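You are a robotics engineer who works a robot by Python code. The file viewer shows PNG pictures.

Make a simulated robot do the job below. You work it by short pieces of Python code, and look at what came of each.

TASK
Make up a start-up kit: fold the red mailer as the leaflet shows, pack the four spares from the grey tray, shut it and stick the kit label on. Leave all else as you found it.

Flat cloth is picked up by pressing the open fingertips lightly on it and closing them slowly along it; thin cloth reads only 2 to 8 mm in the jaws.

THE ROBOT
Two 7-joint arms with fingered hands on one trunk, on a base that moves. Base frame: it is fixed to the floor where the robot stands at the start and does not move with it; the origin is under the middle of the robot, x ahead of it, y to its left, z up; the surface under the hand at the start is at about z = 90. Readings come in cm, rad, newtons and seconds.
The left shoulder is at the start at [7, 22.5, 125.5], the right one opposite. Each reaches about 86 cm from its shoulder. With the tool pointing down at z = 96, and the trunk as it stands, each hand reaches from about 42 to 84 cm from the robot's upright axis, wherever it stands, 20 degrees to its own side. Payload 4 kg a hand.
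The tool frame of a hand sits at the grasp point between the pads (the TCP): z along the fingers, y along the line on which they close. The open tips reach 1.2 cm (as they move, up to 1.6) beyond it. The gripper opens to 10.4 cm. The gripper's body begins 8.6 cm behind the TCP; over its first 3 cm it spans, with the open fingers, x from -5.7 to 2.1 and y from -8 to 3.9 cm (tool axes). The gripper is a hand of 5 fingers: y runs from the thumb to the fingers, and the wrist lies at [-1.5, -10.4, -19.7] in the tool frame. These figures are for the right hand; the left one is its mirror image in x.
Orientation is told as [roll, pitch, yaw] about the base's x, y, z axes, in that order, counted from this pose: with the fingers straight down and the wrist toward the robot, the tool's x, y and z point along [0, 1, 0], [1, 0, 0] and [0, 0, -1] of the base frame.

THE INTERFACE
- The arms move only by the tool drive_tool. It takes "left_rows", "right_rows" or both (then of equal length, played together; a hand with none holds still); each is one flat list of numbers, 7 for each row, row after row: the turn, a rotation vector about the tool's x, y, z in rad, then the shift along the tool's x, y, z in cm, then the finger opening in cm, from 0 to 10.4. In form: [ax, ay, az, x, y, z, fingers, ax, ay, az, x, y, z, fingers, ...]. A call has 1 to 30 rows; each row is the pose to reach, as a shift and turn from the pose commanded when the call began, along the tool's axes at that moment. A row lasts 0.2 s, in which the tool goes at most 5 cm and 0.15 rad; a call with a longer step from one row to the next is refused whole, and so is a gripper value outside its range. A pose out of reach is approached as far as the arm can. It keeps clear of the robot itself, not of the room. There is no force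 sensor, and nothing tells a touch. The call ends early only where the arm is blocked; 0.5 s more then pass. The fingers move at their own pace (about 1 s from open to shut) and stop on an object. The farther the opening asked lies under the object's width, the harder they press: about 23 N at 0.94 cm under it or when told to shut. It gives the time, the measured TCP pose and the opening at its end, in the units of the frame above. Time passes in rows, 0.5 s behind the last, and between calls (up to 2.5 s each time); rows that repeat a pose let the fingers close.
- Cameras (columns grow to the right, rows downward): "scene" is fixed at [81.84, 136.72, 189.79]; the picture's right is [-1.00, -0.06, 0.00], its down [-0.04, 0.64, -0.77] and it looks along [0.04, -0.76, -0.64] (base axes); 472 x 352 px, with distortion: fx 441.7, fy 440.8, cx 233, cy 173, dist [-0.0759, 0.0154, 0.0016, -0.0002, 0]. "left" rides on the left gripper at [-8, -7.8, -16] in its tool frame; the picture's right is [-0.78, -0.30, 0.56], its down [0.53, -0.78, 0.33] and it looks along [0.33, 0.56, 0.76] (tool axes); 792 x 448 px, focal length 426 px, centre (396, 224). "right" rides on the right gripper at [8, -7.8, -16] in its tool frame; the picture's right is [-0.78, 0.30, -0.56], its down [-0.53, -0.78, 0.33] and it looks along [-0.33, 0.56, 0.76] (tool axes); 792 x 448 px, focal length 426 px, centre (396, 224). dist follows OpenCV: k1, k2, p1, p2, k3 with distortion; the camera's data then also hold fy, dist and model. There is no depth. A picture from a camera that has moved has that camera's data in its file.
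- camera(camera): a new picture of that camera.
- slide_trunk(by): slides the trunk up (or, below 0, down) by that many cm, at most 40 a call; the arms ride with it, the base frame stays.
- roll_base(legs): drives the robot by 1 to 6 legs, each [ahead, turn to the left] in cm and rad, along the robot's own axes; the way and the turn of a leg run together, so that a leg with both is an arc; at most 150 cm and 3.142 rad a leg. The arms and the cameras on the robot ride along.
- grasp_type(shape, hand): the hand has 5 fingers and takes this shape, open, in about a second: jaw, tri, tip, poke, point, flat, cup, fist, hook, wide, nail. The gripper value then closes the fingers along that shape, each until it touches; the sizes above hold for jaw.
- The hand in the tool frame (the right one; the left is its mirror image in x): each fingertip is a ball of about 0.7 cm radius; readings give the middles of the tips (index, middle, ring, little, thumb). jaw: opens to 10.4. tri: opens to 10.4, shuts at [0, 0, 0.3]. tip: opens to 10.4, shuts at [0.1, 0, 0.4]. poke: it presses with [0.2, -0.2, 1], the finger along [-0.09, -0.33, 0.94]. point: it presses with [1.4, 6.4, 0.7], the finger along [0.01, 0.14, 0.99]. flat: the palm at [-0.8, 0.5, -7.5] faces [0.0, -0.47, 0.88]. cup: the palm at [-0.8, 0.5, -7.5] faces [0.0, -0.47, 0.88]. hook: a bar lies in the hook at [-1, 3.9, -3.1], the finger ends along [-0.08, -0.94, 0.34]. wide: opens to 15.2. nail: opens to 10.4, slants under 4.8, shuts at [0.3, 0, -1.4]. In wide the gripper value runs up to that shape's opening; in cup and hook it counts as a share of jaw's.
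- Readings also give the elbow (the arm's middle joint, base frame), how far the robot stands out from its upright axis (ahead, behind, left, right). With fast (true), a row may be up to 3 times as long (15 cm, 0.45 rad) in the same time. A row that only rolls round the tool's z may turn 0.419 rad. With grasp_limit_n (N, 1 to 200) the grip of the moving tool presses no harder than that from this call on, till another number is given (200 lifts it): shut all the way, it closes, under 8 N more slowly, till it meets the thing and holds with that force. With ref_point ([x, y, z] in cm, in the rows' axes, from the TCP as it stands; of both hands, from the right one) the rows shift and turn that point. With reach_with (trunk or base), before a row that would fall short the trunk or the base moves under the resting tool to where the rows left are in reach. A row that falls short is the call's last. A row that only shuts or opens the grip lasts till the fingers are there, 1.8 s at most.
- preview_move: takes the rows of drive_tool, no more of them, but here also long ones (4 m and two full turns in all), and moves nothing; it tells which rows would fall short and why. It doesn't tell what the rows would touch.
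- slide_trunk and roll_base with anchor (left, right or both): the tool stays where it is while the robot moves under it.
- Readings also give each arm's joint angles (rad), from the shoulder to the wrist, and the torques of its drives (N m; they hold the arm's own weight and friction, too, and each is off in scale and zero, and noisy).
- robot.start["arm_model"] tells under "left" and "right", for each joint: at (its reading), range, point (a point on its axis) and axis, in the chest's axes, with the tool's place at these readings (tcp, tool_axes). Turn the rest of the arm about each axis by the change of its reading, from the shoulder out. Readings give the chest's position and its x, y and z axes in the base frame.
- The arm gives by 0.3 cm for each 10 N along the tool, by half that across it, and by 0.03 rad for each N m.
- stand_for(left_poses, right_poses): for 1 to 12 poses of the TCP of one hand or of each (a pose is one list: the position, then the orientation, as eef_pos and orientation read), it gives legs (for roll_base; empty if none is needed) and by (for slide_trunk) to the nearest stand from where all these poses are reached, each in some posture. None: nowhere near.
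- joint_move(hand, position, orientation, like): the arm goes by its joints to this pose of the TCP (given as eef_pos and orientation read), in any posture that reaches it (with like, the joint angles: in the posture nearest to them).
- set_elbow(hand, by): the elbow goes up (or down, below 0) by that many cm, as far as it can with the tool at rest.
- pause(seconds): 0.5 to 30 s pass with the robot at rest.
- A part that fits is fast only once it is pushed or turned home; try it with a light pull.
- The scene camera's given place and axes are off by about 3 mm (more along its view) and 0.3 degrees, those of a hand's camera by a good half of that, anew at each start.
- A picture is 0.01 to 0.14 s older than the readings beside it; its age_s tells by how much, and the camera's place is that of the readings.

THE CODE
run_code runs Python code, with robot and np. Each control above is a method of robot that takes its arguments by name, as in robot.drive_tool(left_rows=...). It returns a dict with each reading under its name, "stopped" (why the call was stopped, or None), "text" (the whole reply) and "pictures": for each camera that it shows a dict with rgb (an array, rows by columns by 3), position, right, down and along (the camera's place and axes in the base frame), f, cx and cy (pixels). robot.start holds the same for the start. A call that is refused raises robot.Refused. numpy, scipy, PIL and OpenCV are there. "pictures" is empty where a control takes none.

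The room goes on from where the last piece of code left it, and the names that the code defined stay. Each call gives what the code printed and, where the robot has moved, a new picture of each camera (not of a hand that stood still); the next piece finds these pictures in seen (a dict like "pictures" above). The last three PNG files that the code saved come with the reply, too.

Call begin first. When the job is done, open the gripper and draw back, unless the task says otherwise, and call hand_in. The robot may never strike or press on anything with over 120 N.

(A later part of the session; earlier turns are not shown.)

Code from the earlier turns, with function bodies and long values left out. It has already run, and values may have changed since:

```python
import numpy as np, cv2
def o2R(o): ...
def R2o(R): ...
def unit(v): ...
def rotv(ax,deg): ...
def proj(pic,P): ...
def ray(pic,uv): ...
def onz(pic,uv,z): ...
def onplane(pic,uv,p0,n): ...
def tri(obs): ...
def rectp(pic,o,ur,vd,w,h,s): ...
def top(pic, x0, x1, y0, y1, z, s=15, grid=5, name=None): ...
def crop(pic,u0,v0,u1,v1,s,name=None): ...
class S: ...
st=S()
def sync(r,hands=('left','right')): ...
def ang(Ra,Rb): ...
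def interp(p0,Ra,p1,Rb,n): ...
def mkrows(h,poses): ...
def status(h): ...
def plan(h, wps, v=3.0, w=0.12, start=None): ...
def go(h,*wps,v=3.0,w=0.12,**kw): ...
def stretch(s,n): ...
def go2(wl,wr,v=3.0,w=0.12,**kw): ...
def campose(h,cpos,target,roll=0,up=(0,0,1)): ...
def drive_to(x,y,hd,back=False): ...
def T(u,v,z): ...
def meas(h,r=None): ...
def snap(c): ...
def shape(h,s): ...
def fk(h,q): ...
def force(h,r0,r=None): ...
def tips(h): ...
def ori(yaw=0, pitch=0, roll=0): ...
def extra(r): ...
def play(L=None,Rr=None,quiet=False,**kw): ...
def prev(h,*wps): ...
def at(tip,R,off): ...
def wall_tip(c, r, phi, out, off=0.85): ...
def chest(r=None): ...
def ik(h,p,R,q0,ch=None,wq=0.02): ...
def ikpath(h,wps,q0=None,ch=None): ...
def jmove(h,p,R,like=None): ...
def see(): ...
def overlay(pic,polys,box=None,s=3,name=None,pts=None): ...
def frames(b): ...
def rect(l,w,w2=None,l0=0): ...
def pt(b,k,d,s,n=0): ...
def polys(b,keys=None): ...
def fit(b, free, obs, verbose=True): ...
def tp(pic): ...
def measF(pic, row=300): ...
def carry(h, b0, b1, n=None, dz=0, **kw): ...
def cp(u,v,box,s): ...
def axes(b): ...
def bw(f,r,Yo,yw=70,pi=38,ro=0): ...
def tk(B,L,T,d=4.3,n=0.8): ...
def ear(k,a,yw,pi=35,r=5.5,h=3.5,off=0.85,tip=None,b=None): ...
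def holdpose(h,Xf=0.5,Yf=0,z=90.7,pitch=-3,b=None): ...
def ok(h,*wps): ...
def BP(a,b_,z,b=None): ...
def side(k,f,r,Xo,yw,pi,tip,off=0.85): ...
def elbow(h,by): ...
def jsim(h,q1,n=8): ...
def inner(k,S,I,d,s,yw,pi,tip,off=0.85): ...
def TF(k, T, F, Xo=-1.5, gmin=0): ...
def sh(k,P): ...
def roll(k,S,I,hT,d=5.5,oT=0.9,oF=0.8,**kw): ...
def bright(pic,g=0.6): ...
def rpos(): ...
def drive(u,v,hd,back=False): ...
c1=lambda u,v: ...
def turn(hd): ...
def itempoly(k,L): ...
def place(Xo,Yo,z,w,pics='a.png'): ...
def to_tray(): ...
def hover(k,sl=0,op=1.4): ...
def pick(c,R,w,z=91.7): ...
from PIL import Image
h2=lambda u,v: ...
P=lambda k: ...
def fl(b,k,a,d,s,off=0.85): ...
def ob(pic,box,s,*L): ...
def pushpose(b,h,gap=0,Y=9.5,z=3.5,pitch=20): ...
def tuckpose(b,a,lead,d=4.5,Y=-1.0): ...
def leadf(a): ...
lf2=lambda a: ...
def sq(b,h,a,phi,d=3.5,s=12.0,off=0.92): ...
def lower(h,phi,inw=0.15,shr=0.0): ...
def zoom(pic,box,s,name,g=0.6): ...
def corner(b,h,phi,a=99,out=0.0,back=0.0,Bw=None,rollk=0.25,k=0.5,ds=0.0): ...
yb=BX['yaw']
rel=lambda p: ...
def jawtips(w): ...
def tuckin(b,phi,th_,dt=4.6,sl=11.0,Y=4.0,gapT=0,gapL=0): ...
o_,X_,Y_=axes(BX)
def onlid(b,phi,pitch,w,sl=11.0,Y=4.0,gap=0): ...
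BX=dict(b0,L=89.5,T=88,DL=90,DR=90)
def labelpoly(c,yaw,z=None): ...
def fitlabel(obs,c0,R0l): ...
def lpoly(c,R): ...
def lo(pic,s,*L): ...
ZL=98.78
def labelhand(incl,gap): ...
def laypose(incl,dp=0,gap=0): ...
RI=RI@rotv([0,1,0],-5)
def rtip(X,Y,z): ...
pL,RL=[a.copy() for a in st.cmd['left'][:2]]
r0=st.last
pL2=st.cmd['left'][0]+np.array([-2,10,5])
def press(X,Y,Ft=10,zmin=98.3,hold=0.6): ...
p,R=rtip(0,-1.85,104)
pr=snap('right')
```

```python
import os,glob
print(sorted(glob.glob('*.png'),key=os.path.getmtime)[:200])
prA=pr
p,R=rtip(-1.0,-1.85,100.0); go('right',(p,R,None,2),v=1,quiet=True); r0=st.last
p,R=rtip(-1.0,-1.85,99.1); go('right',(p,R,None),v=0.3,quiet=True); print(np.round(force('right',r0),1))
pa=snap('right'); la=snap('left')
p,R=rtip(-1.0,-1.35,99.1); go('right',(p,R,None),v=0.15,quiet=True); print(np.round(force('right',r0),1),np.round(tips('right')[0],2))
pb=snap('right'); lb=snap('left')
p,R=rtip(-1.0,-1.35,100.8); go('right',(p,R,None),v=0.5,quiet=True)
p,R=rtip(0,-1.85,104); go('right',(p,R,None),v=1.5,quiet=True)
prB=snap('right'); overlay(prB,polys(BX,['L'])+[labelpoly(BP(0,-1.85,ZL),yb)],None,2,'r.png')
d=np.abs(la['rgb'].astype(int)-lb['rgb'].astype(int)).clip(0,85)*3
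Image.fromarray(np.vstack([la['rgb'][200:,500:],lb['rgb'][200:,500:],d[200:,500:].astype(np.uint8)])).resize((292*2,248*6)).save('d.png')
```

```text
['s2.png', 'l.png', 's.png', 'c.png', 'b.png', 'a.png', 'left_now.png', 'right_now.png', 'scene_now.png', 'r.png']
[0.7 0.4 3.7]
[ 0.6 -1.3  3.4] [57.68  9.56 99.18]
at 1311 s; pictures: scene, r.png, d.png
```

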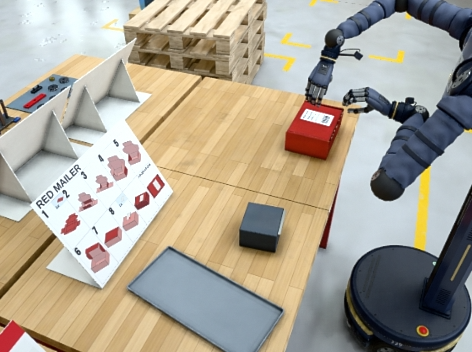

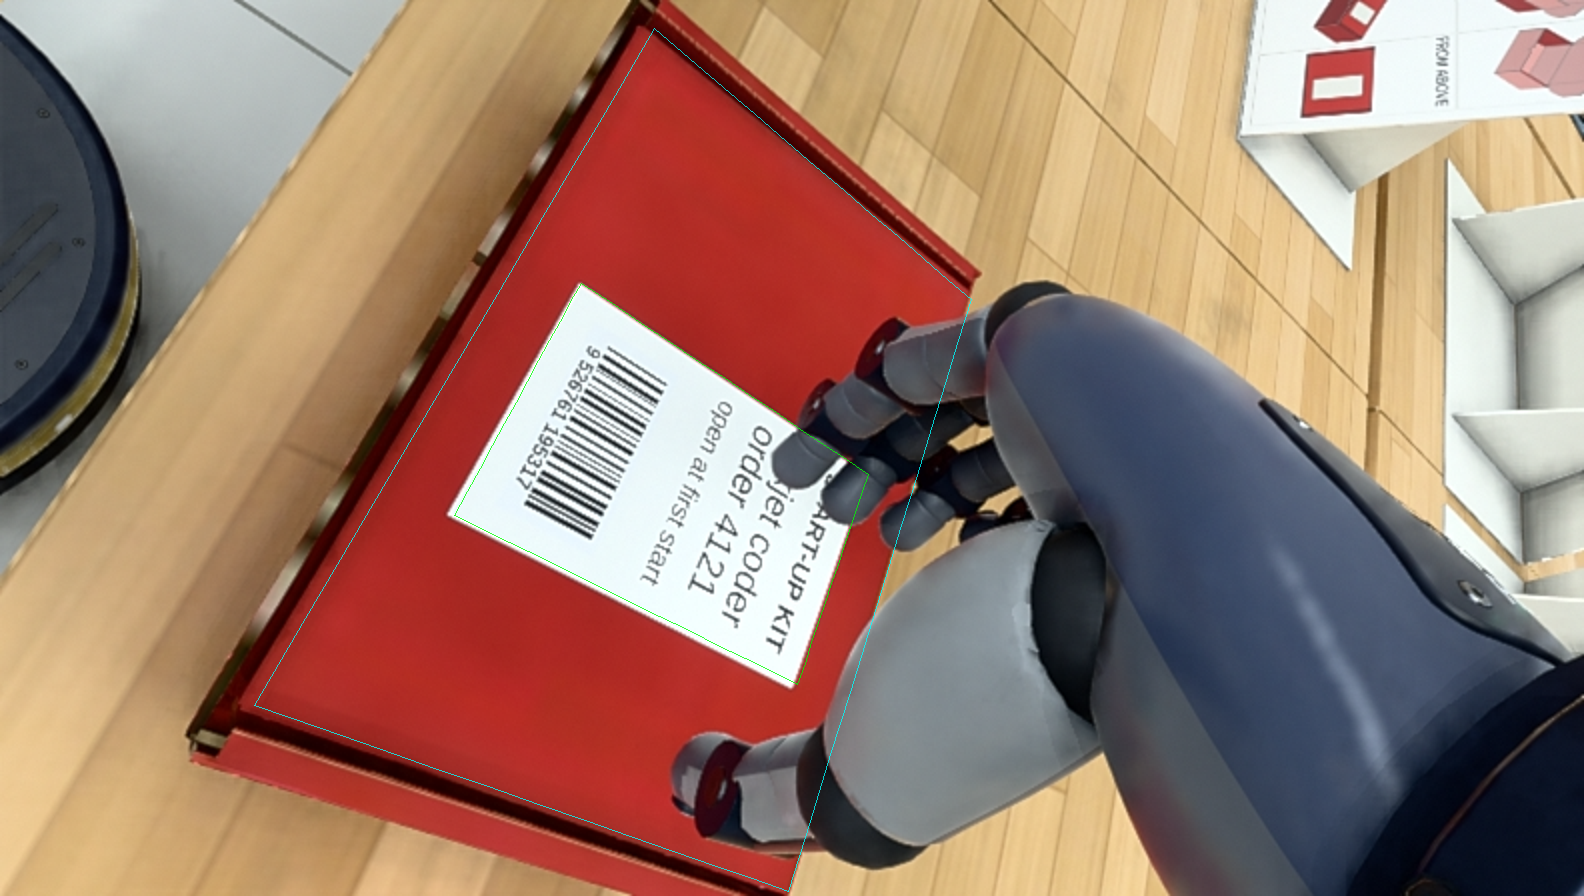

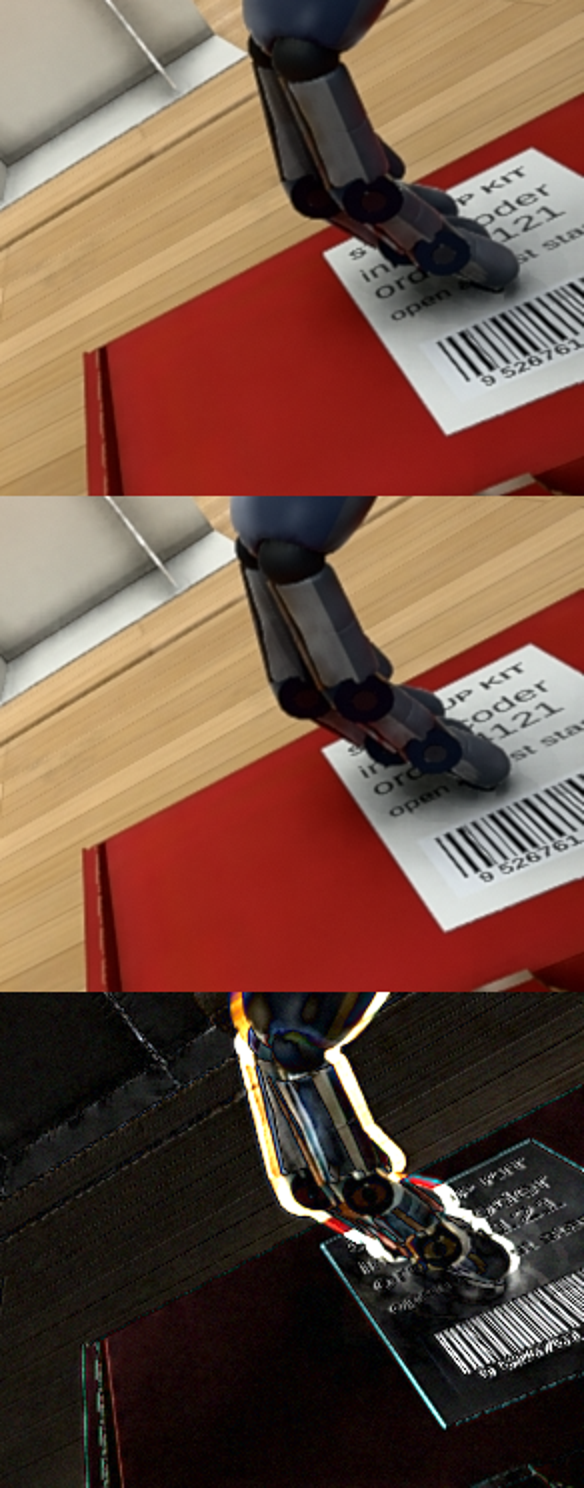

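```python
sc=snap('scene')
def tri2(obs):
    A=np.zeros((3,3)); b=np.zeros(3)
    for pic,uv in obs:
        d=unit(np.array(ray(pic,uv)).ravel()); M=np.eye(3)-np.outer(d,d); A+=M; b+=M@pic['position']
    return np.linalg.solve(A,b)
PLf=tri2([(sc,(155,186)),(prB,(669,41))]); print(PLf)
p,R=rtip(-2,-8,114); print(prev('right',(p,R,None)) if False else ok('right',(p,R,None)))
go('right',(p,R,10.4),v=2,quiet=True,grasp_limit_n=200); print(status('right'))
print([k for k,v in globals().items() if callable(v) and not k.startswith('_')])
```

```text
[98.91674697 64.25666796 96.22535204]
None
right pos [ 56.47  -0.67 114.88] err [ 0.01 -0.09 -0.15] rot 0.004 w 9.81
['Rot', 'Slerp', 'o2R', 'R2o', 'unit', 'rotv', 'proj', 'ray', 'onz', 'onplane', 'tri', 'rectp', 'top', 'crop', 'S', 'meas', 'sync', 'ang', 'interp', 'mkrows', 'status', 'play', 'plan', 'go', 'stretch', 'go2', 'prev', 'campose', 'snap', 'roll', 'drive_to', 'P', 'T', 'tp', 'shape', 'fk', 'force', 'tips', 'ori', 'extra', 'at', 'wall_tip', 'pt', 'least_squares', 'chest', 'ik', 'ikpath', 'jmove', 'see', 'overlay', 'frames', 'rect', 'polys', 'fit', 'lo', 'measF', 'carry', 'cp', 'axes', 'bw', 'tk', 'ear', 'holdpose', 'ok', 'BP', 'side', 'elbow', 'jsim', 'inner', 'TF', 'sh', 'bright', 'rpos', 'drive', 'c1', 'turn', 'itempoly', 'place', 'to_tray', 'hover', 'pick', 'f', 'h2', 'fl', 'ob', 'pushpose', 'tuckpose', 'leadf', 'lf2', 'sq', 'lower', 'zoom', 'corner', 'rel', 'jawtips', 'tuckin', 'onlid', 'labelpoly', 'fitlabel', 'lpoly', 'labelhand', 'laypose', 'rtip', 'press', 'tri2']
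at 1312 s; pictures: scene, right
```

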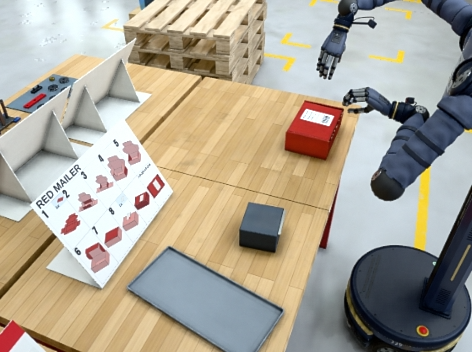

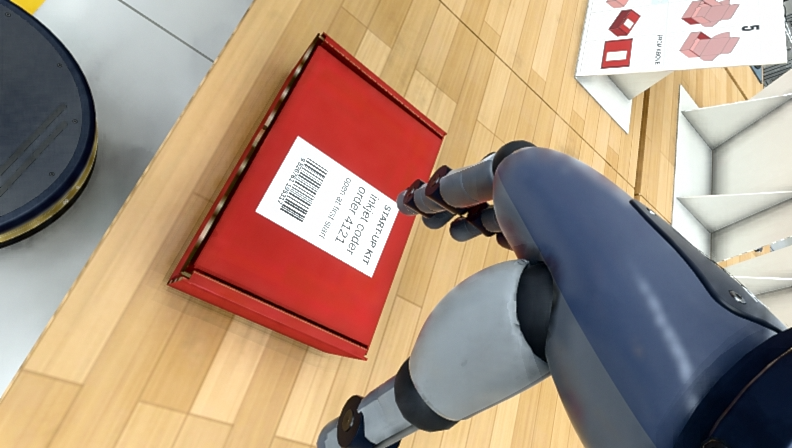

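```python
Rv=rotv([0,0,1],20)@rotv([0,1,0],22)@RL
print(np.round(Rv@[0.33,0.56,0.76],2))
pv=np.array([72,47,112.])
cam=pv+Rv@[-8,-7.8,-16]; print(cam, np.round(unit(PLf-cam),2))
print(ok('left',(np.array([55,32,116.]),RL,10.4),(pv,Rv,10.4)))
prev('left',(np.array([55,32,116.]),RL,10.4),(pv,Rv,10.4))
```

```text
[ 0.76  0.58 -0.29]
[ 59.46063216  34.63319341 120.40632792] [ 0.72  0.54 -0.44]
None
at 1314 s; pictures: scene
```

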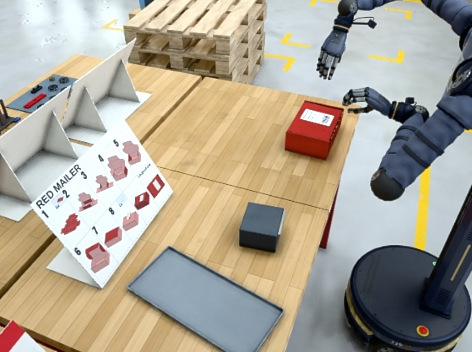

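```python
Rv=rotv([0,0,1],33)@rotv([0,1,0],14)@RL
pv=np.array([76,48,110.])
cam=pv+Rv@[-8,-7.8,-16]; print(cam, np.round(Rv.T@unit(PLf-cam),2))
ok('left',(np.array([55,32,116.]),RL,10.4),(pv,Rv,10.4))
go('left',(np.array([55,32,116.]),RL,10.4),(pv,Rv,10.4),v=2.5,quiet=True,grasp_limit_n=200); print(status('left'))
pl=snap('left'); uv=proj(pl,PLf)[0]; print(uv)
u,v=int(uv[0]),int(uv[1])
zoom(pl,(max(u-150,0),max(v-110,0),min(u+90,792),min(v+90,448)),6,'l.png',g=1.0)
```

```text
[ 65.71344673  32.57709207 116.09596035] [0.2  0.38 0.9 ]
left pos [ 75.84  48.03 109.92] err [-0.16  0.03 -0.08] rot 0.009 w 9.74
[498.84972119 273.96750845]
at 1321 s; pictures: scene, left, l.png
```

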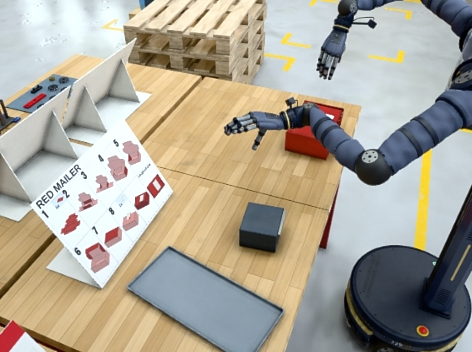

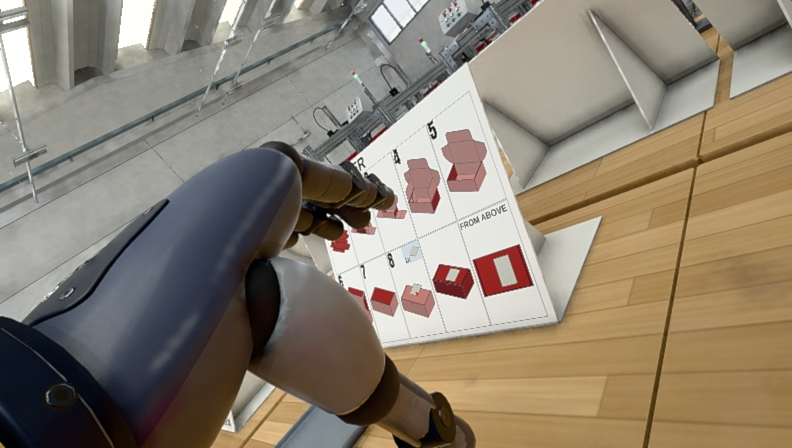

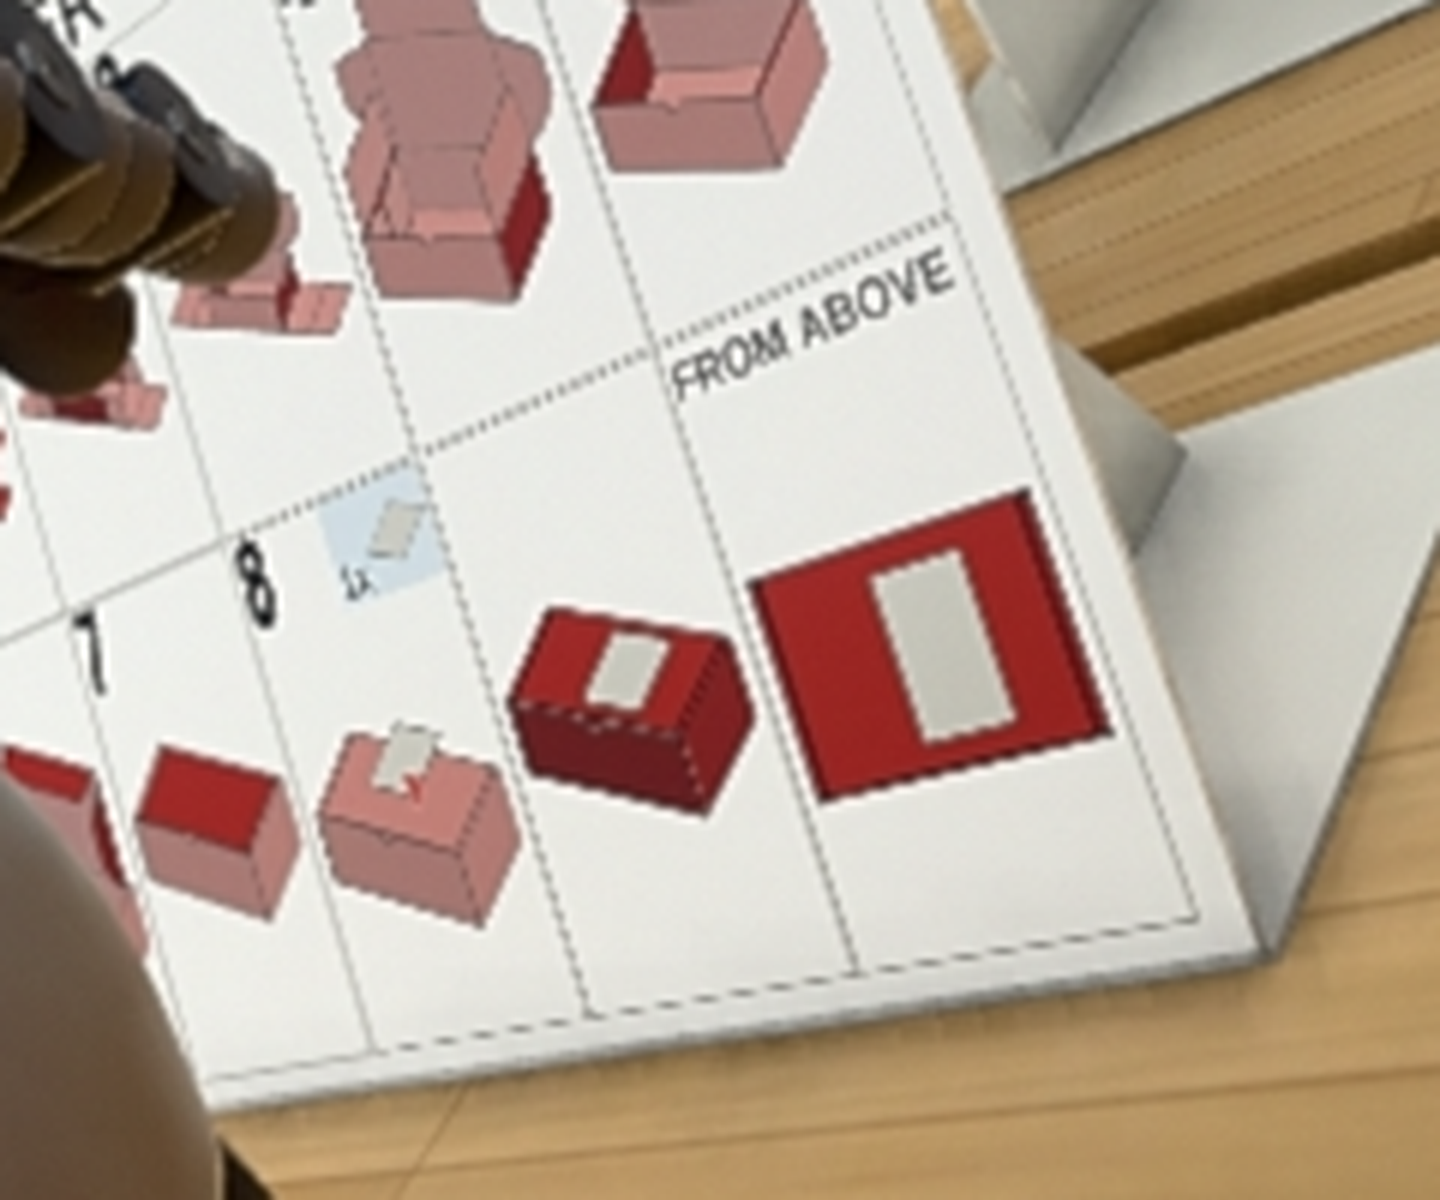

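```python
import cv2
dst=np.float32([[0,0],[1,0],[1,1],[0,1]])
H=cv2.getPerspectiveTransform(np.float32([[748,580],[1028,488],[1113,735],[822,802]]),dst)
print('leaflet',np.round(cv2.perspectiveTransform(np.float32([[[870,573],[960,548],[1018,724],[924,745]]]),H)[0],3).tolist())
H=cv2.getPerspectiveTransform(np.float32([[446,135],[366,358],[168,281],[324,33]]),dst)
print('real   ',np.round(cv2.perspectiveTransform(np.float32([[[403,205],[372,277],[256,213],[298,136]]]),H)[0],3).tolist())
# back
Rb=rotv([0,0,1],-35)@rotv([0,1,0],25)@RL
pb_=np.array([48,30,108.])
cam=pb_+Rb@[-8,-7.8,-16]; print(cam, np.round(Rb.T@unit(BP(0,0,96)-cam),2))
ok('left',(np.array([55,36,116.]),RL,10.4),(pb_,Rb,10.4))
```

```text
leaflet [[0.4259999990463257, 0.1289999932050705], [0.7379999756813049, 0.1420000046491623], [0.7310000061988831, 0.8740000128746033], [0.4129999876022339, 0.8669999837875366]]
real    [[0.4230000078678131, 0.11999999731779099], [0.7400000095367432, 0.14000000059604645], [0.7289999723434448, 0.8360000252723694], [0.42500001192092896, 0.843999981880188]]
[ 31.05578409  32.91340599 117.23285507] [-0.01  0.45  0.89]
at 1323 s; pictures: scene
```

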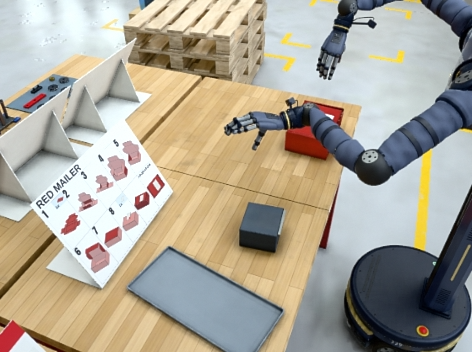

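```python
go('left',(np.array([55,36,116.]),RL,10.4),(pb_,Rb,10.4),v=2.5,quiet=True); print(status('left'))
robot.pause(seconds=15)
pl=snap('left'); uv=proj(pl,BP(0,0,96))[0]; print(uv)
u,v=int(uv[0]),int(uv[1])
zoom(pl,(max(u-170,0),max(v-140,0),min(u+170,792),min(v+140,448)),4,'l.png',g=0.8)
sc=snap('scene')
s0=robot.start['pictures']['scene']['rgb']
Image.fromarray(np.hstack([s0,sc['rgb']])).resize((472*4,352*2),Image.LANCZOS).save('s.png')
```

```text
left pos [ 47.94  30.15 108.03] err [-0.06  0.15  0.03] rot 0.003 w 9.74
[570.40182679 194.59934509]
at 1344 s; pictures: scene, left, l.png, s.png
```

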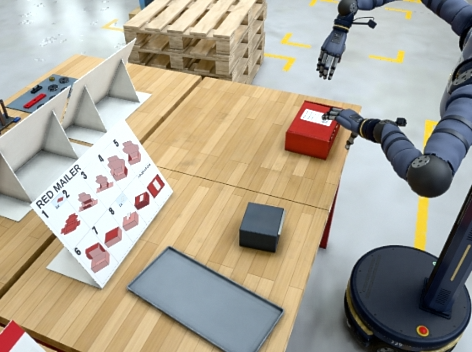

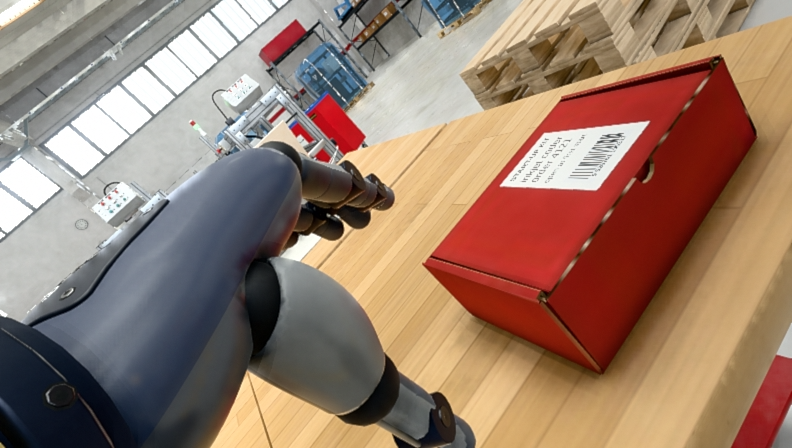

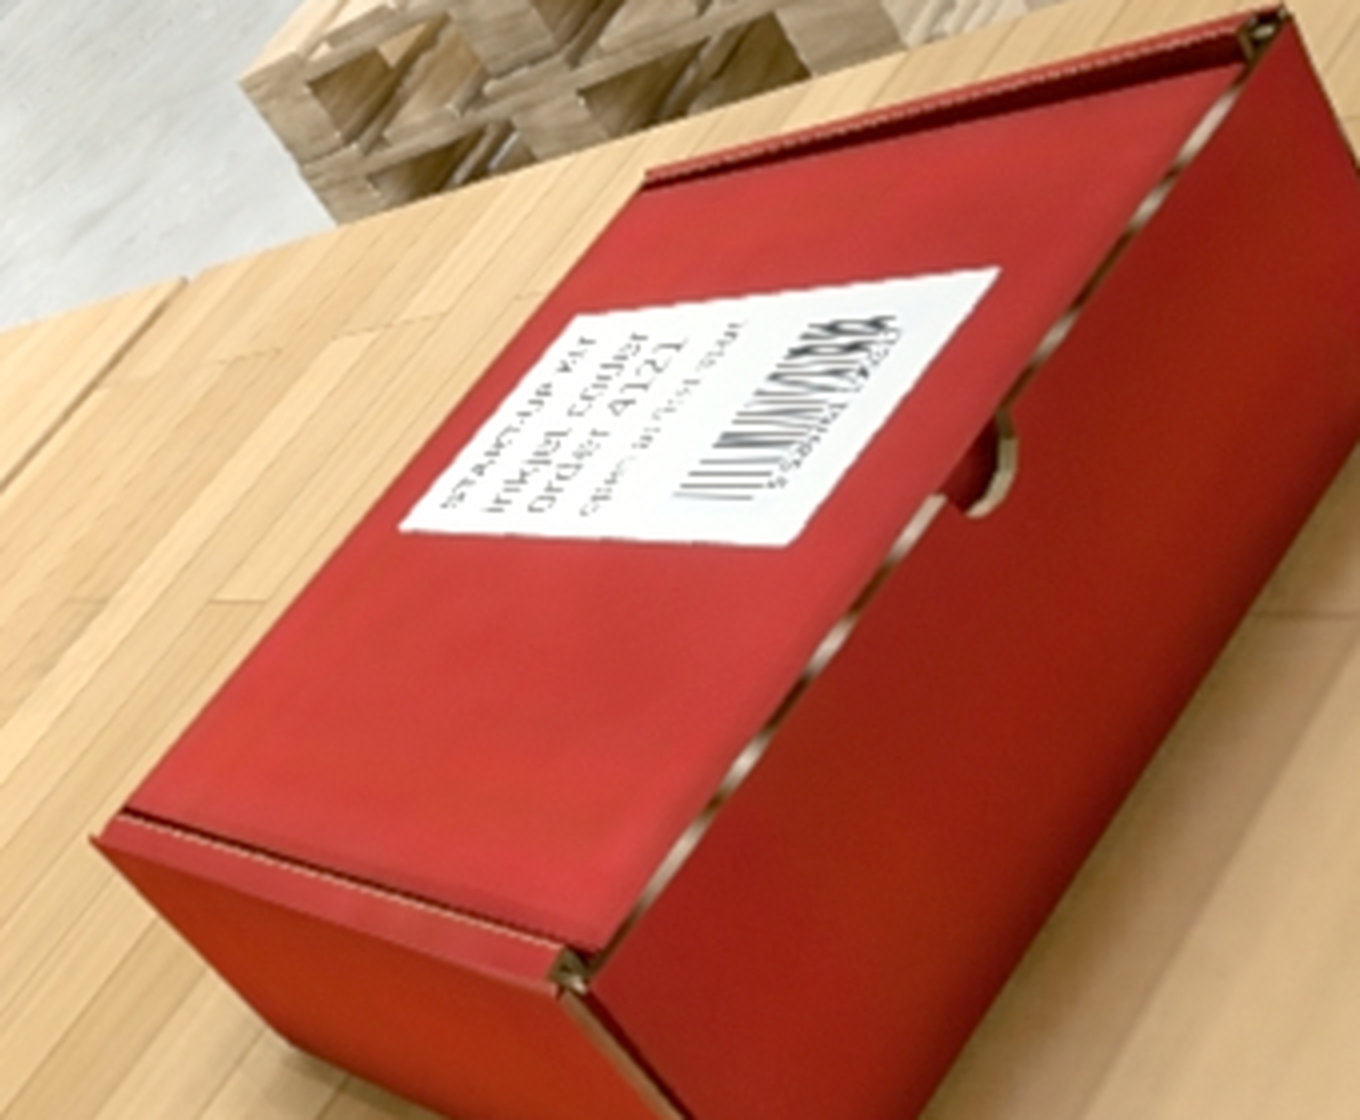

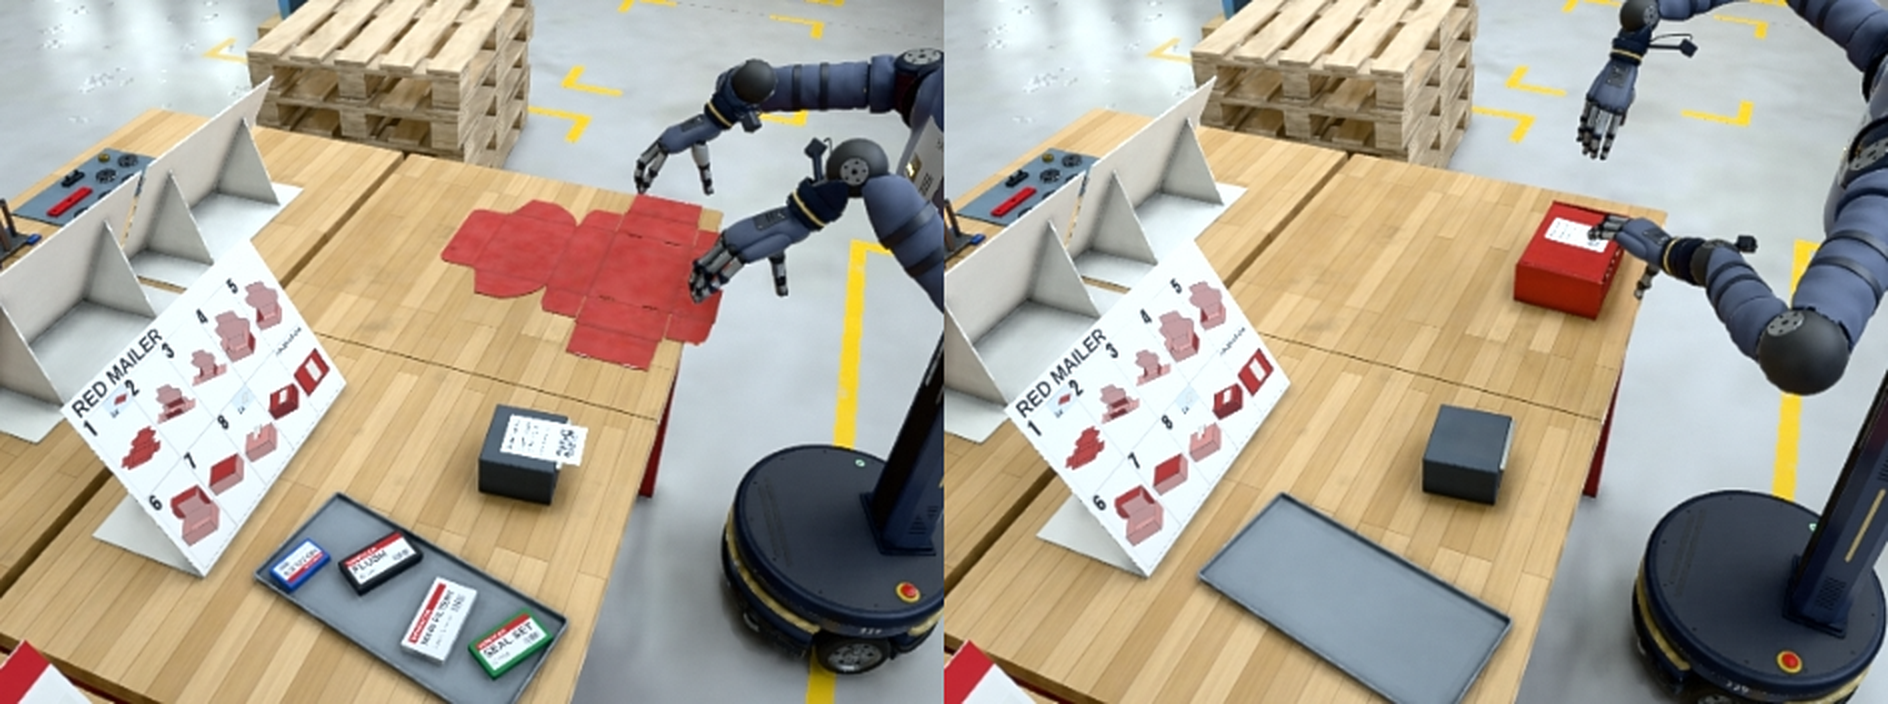

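```python
pr_=st.cmd['right'][0]+np.array([-6,-10,4]); pl_=np.array([47,38,118.])
ok('right',(pr_,RI,10.4)); ok('left',(pl_,Rb,10.4))
go('left',(pl_,Rb,10.4),v=2.5,quiet=True); go('right',(pr_,RI,10.4),v=2.5,quiet=True)
robot.pause(seconds=3)
print(status('left'),status('right'))
sc=snap('scene'); zoom(sc,(240,40,440,200),5,'s.png',g=0.9)
```

```text
left hand would fall short: row 1 (row 1: joint 4 at its end (1 is at the shoulder); short by 9.5 cm and 0.0 rad; the last pose is in reach with the trunk moved by 5.0 cm; with reach_with the robot looks for a place from which the rows are in reach)
Traceback (most recent call last):
  File "code209", line 3, in <module>
    ok('right',(pr_,RI,10.4)); ok('left',(pl_,Rb,10.4))
                               ~~^^^^^^^^^^^^^^^^^^^^^^
  File "code60", line 4, in ok
    if 'every row is in reach' not in t: print(t); raise RuntimeError('not in reach')
                                                   ^^^^^^^^^^^^^^^^^^^^^^^^^^^^^^^^^^
RuntimeError: not in reach
at 1346 s; pictures: scene
```

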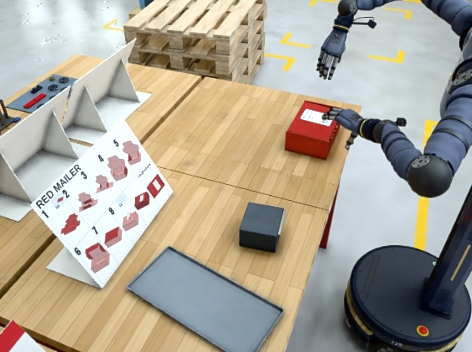

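```python
pl_=np.array([57,40,116.])
ok('left',(pl_,RL,10.4))
go('left',(pl_,RL,10.4),v=2.5,quiet=True); go('right',(pr_,RI,10.4),v=2.5,quiet=True)
robot.pause(seconds=3)
print(status('left'),status('right'))
sc=snap('scene'); zoom(sc,(240,40,440,200),5,'s.png',g=0.9)
```

```text
left pos [ 57.1   40.22 115.85] err [ 0.1   0.22 -0.15] rot 0.003 w 9.74 right pos [ 50.49 -10.42 118.79] err [ 0.02  0.16 -0.24] rot 0.002 w 9.81
at 1355 s; pictures: scene, right, left, s.png
```

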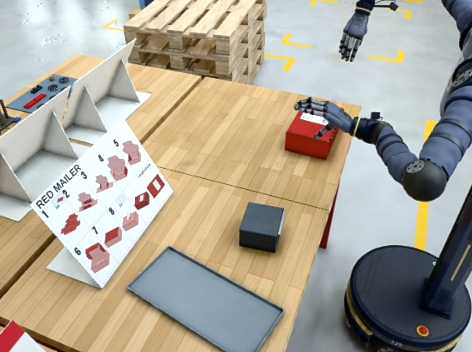

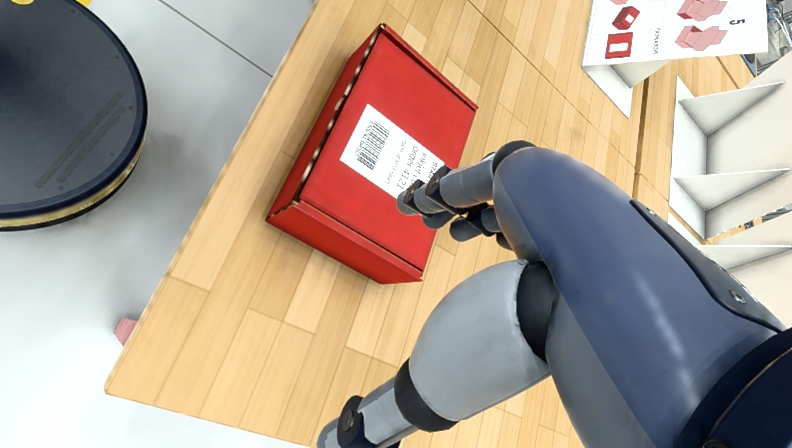

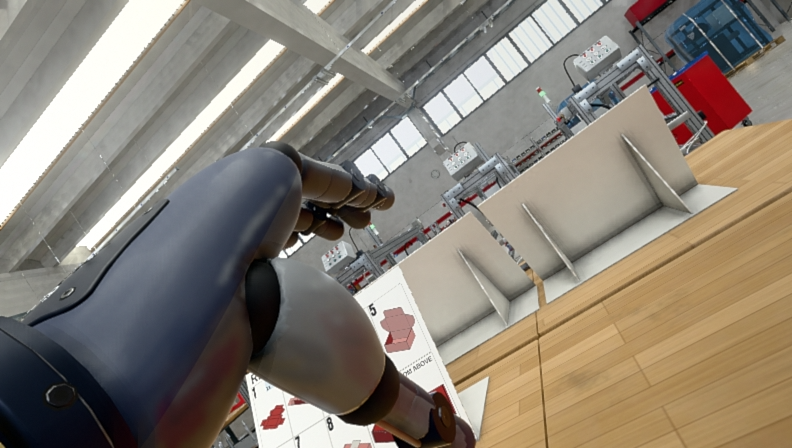

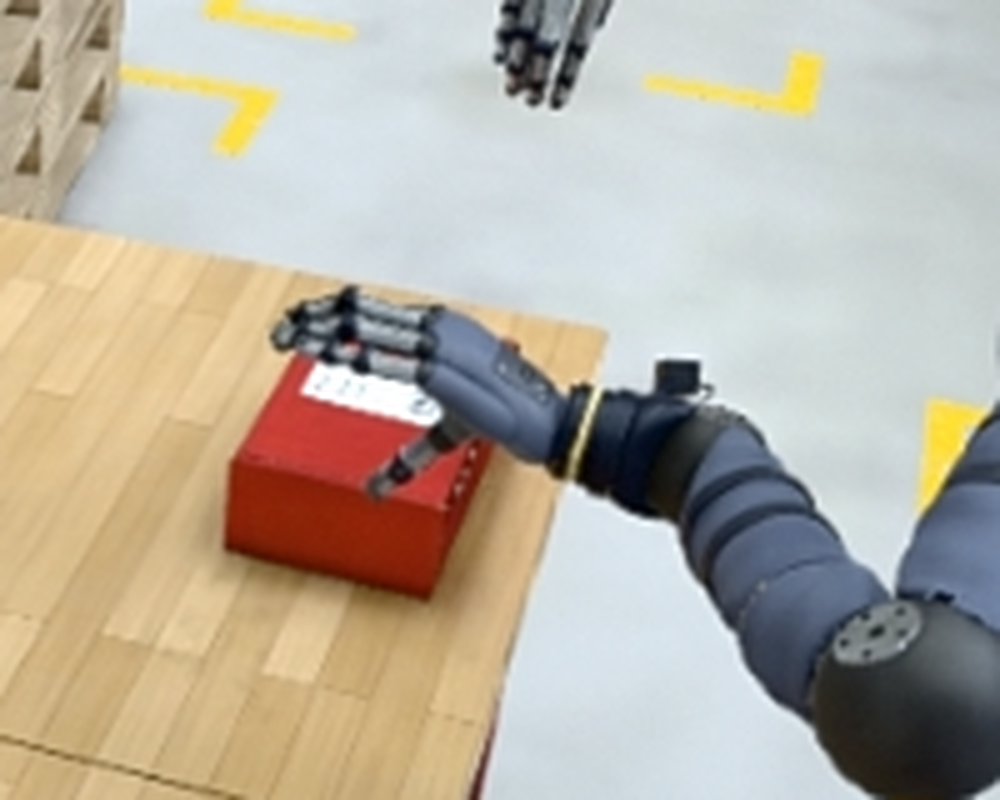

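Request:
hand_in()

```text
Handed in.
```

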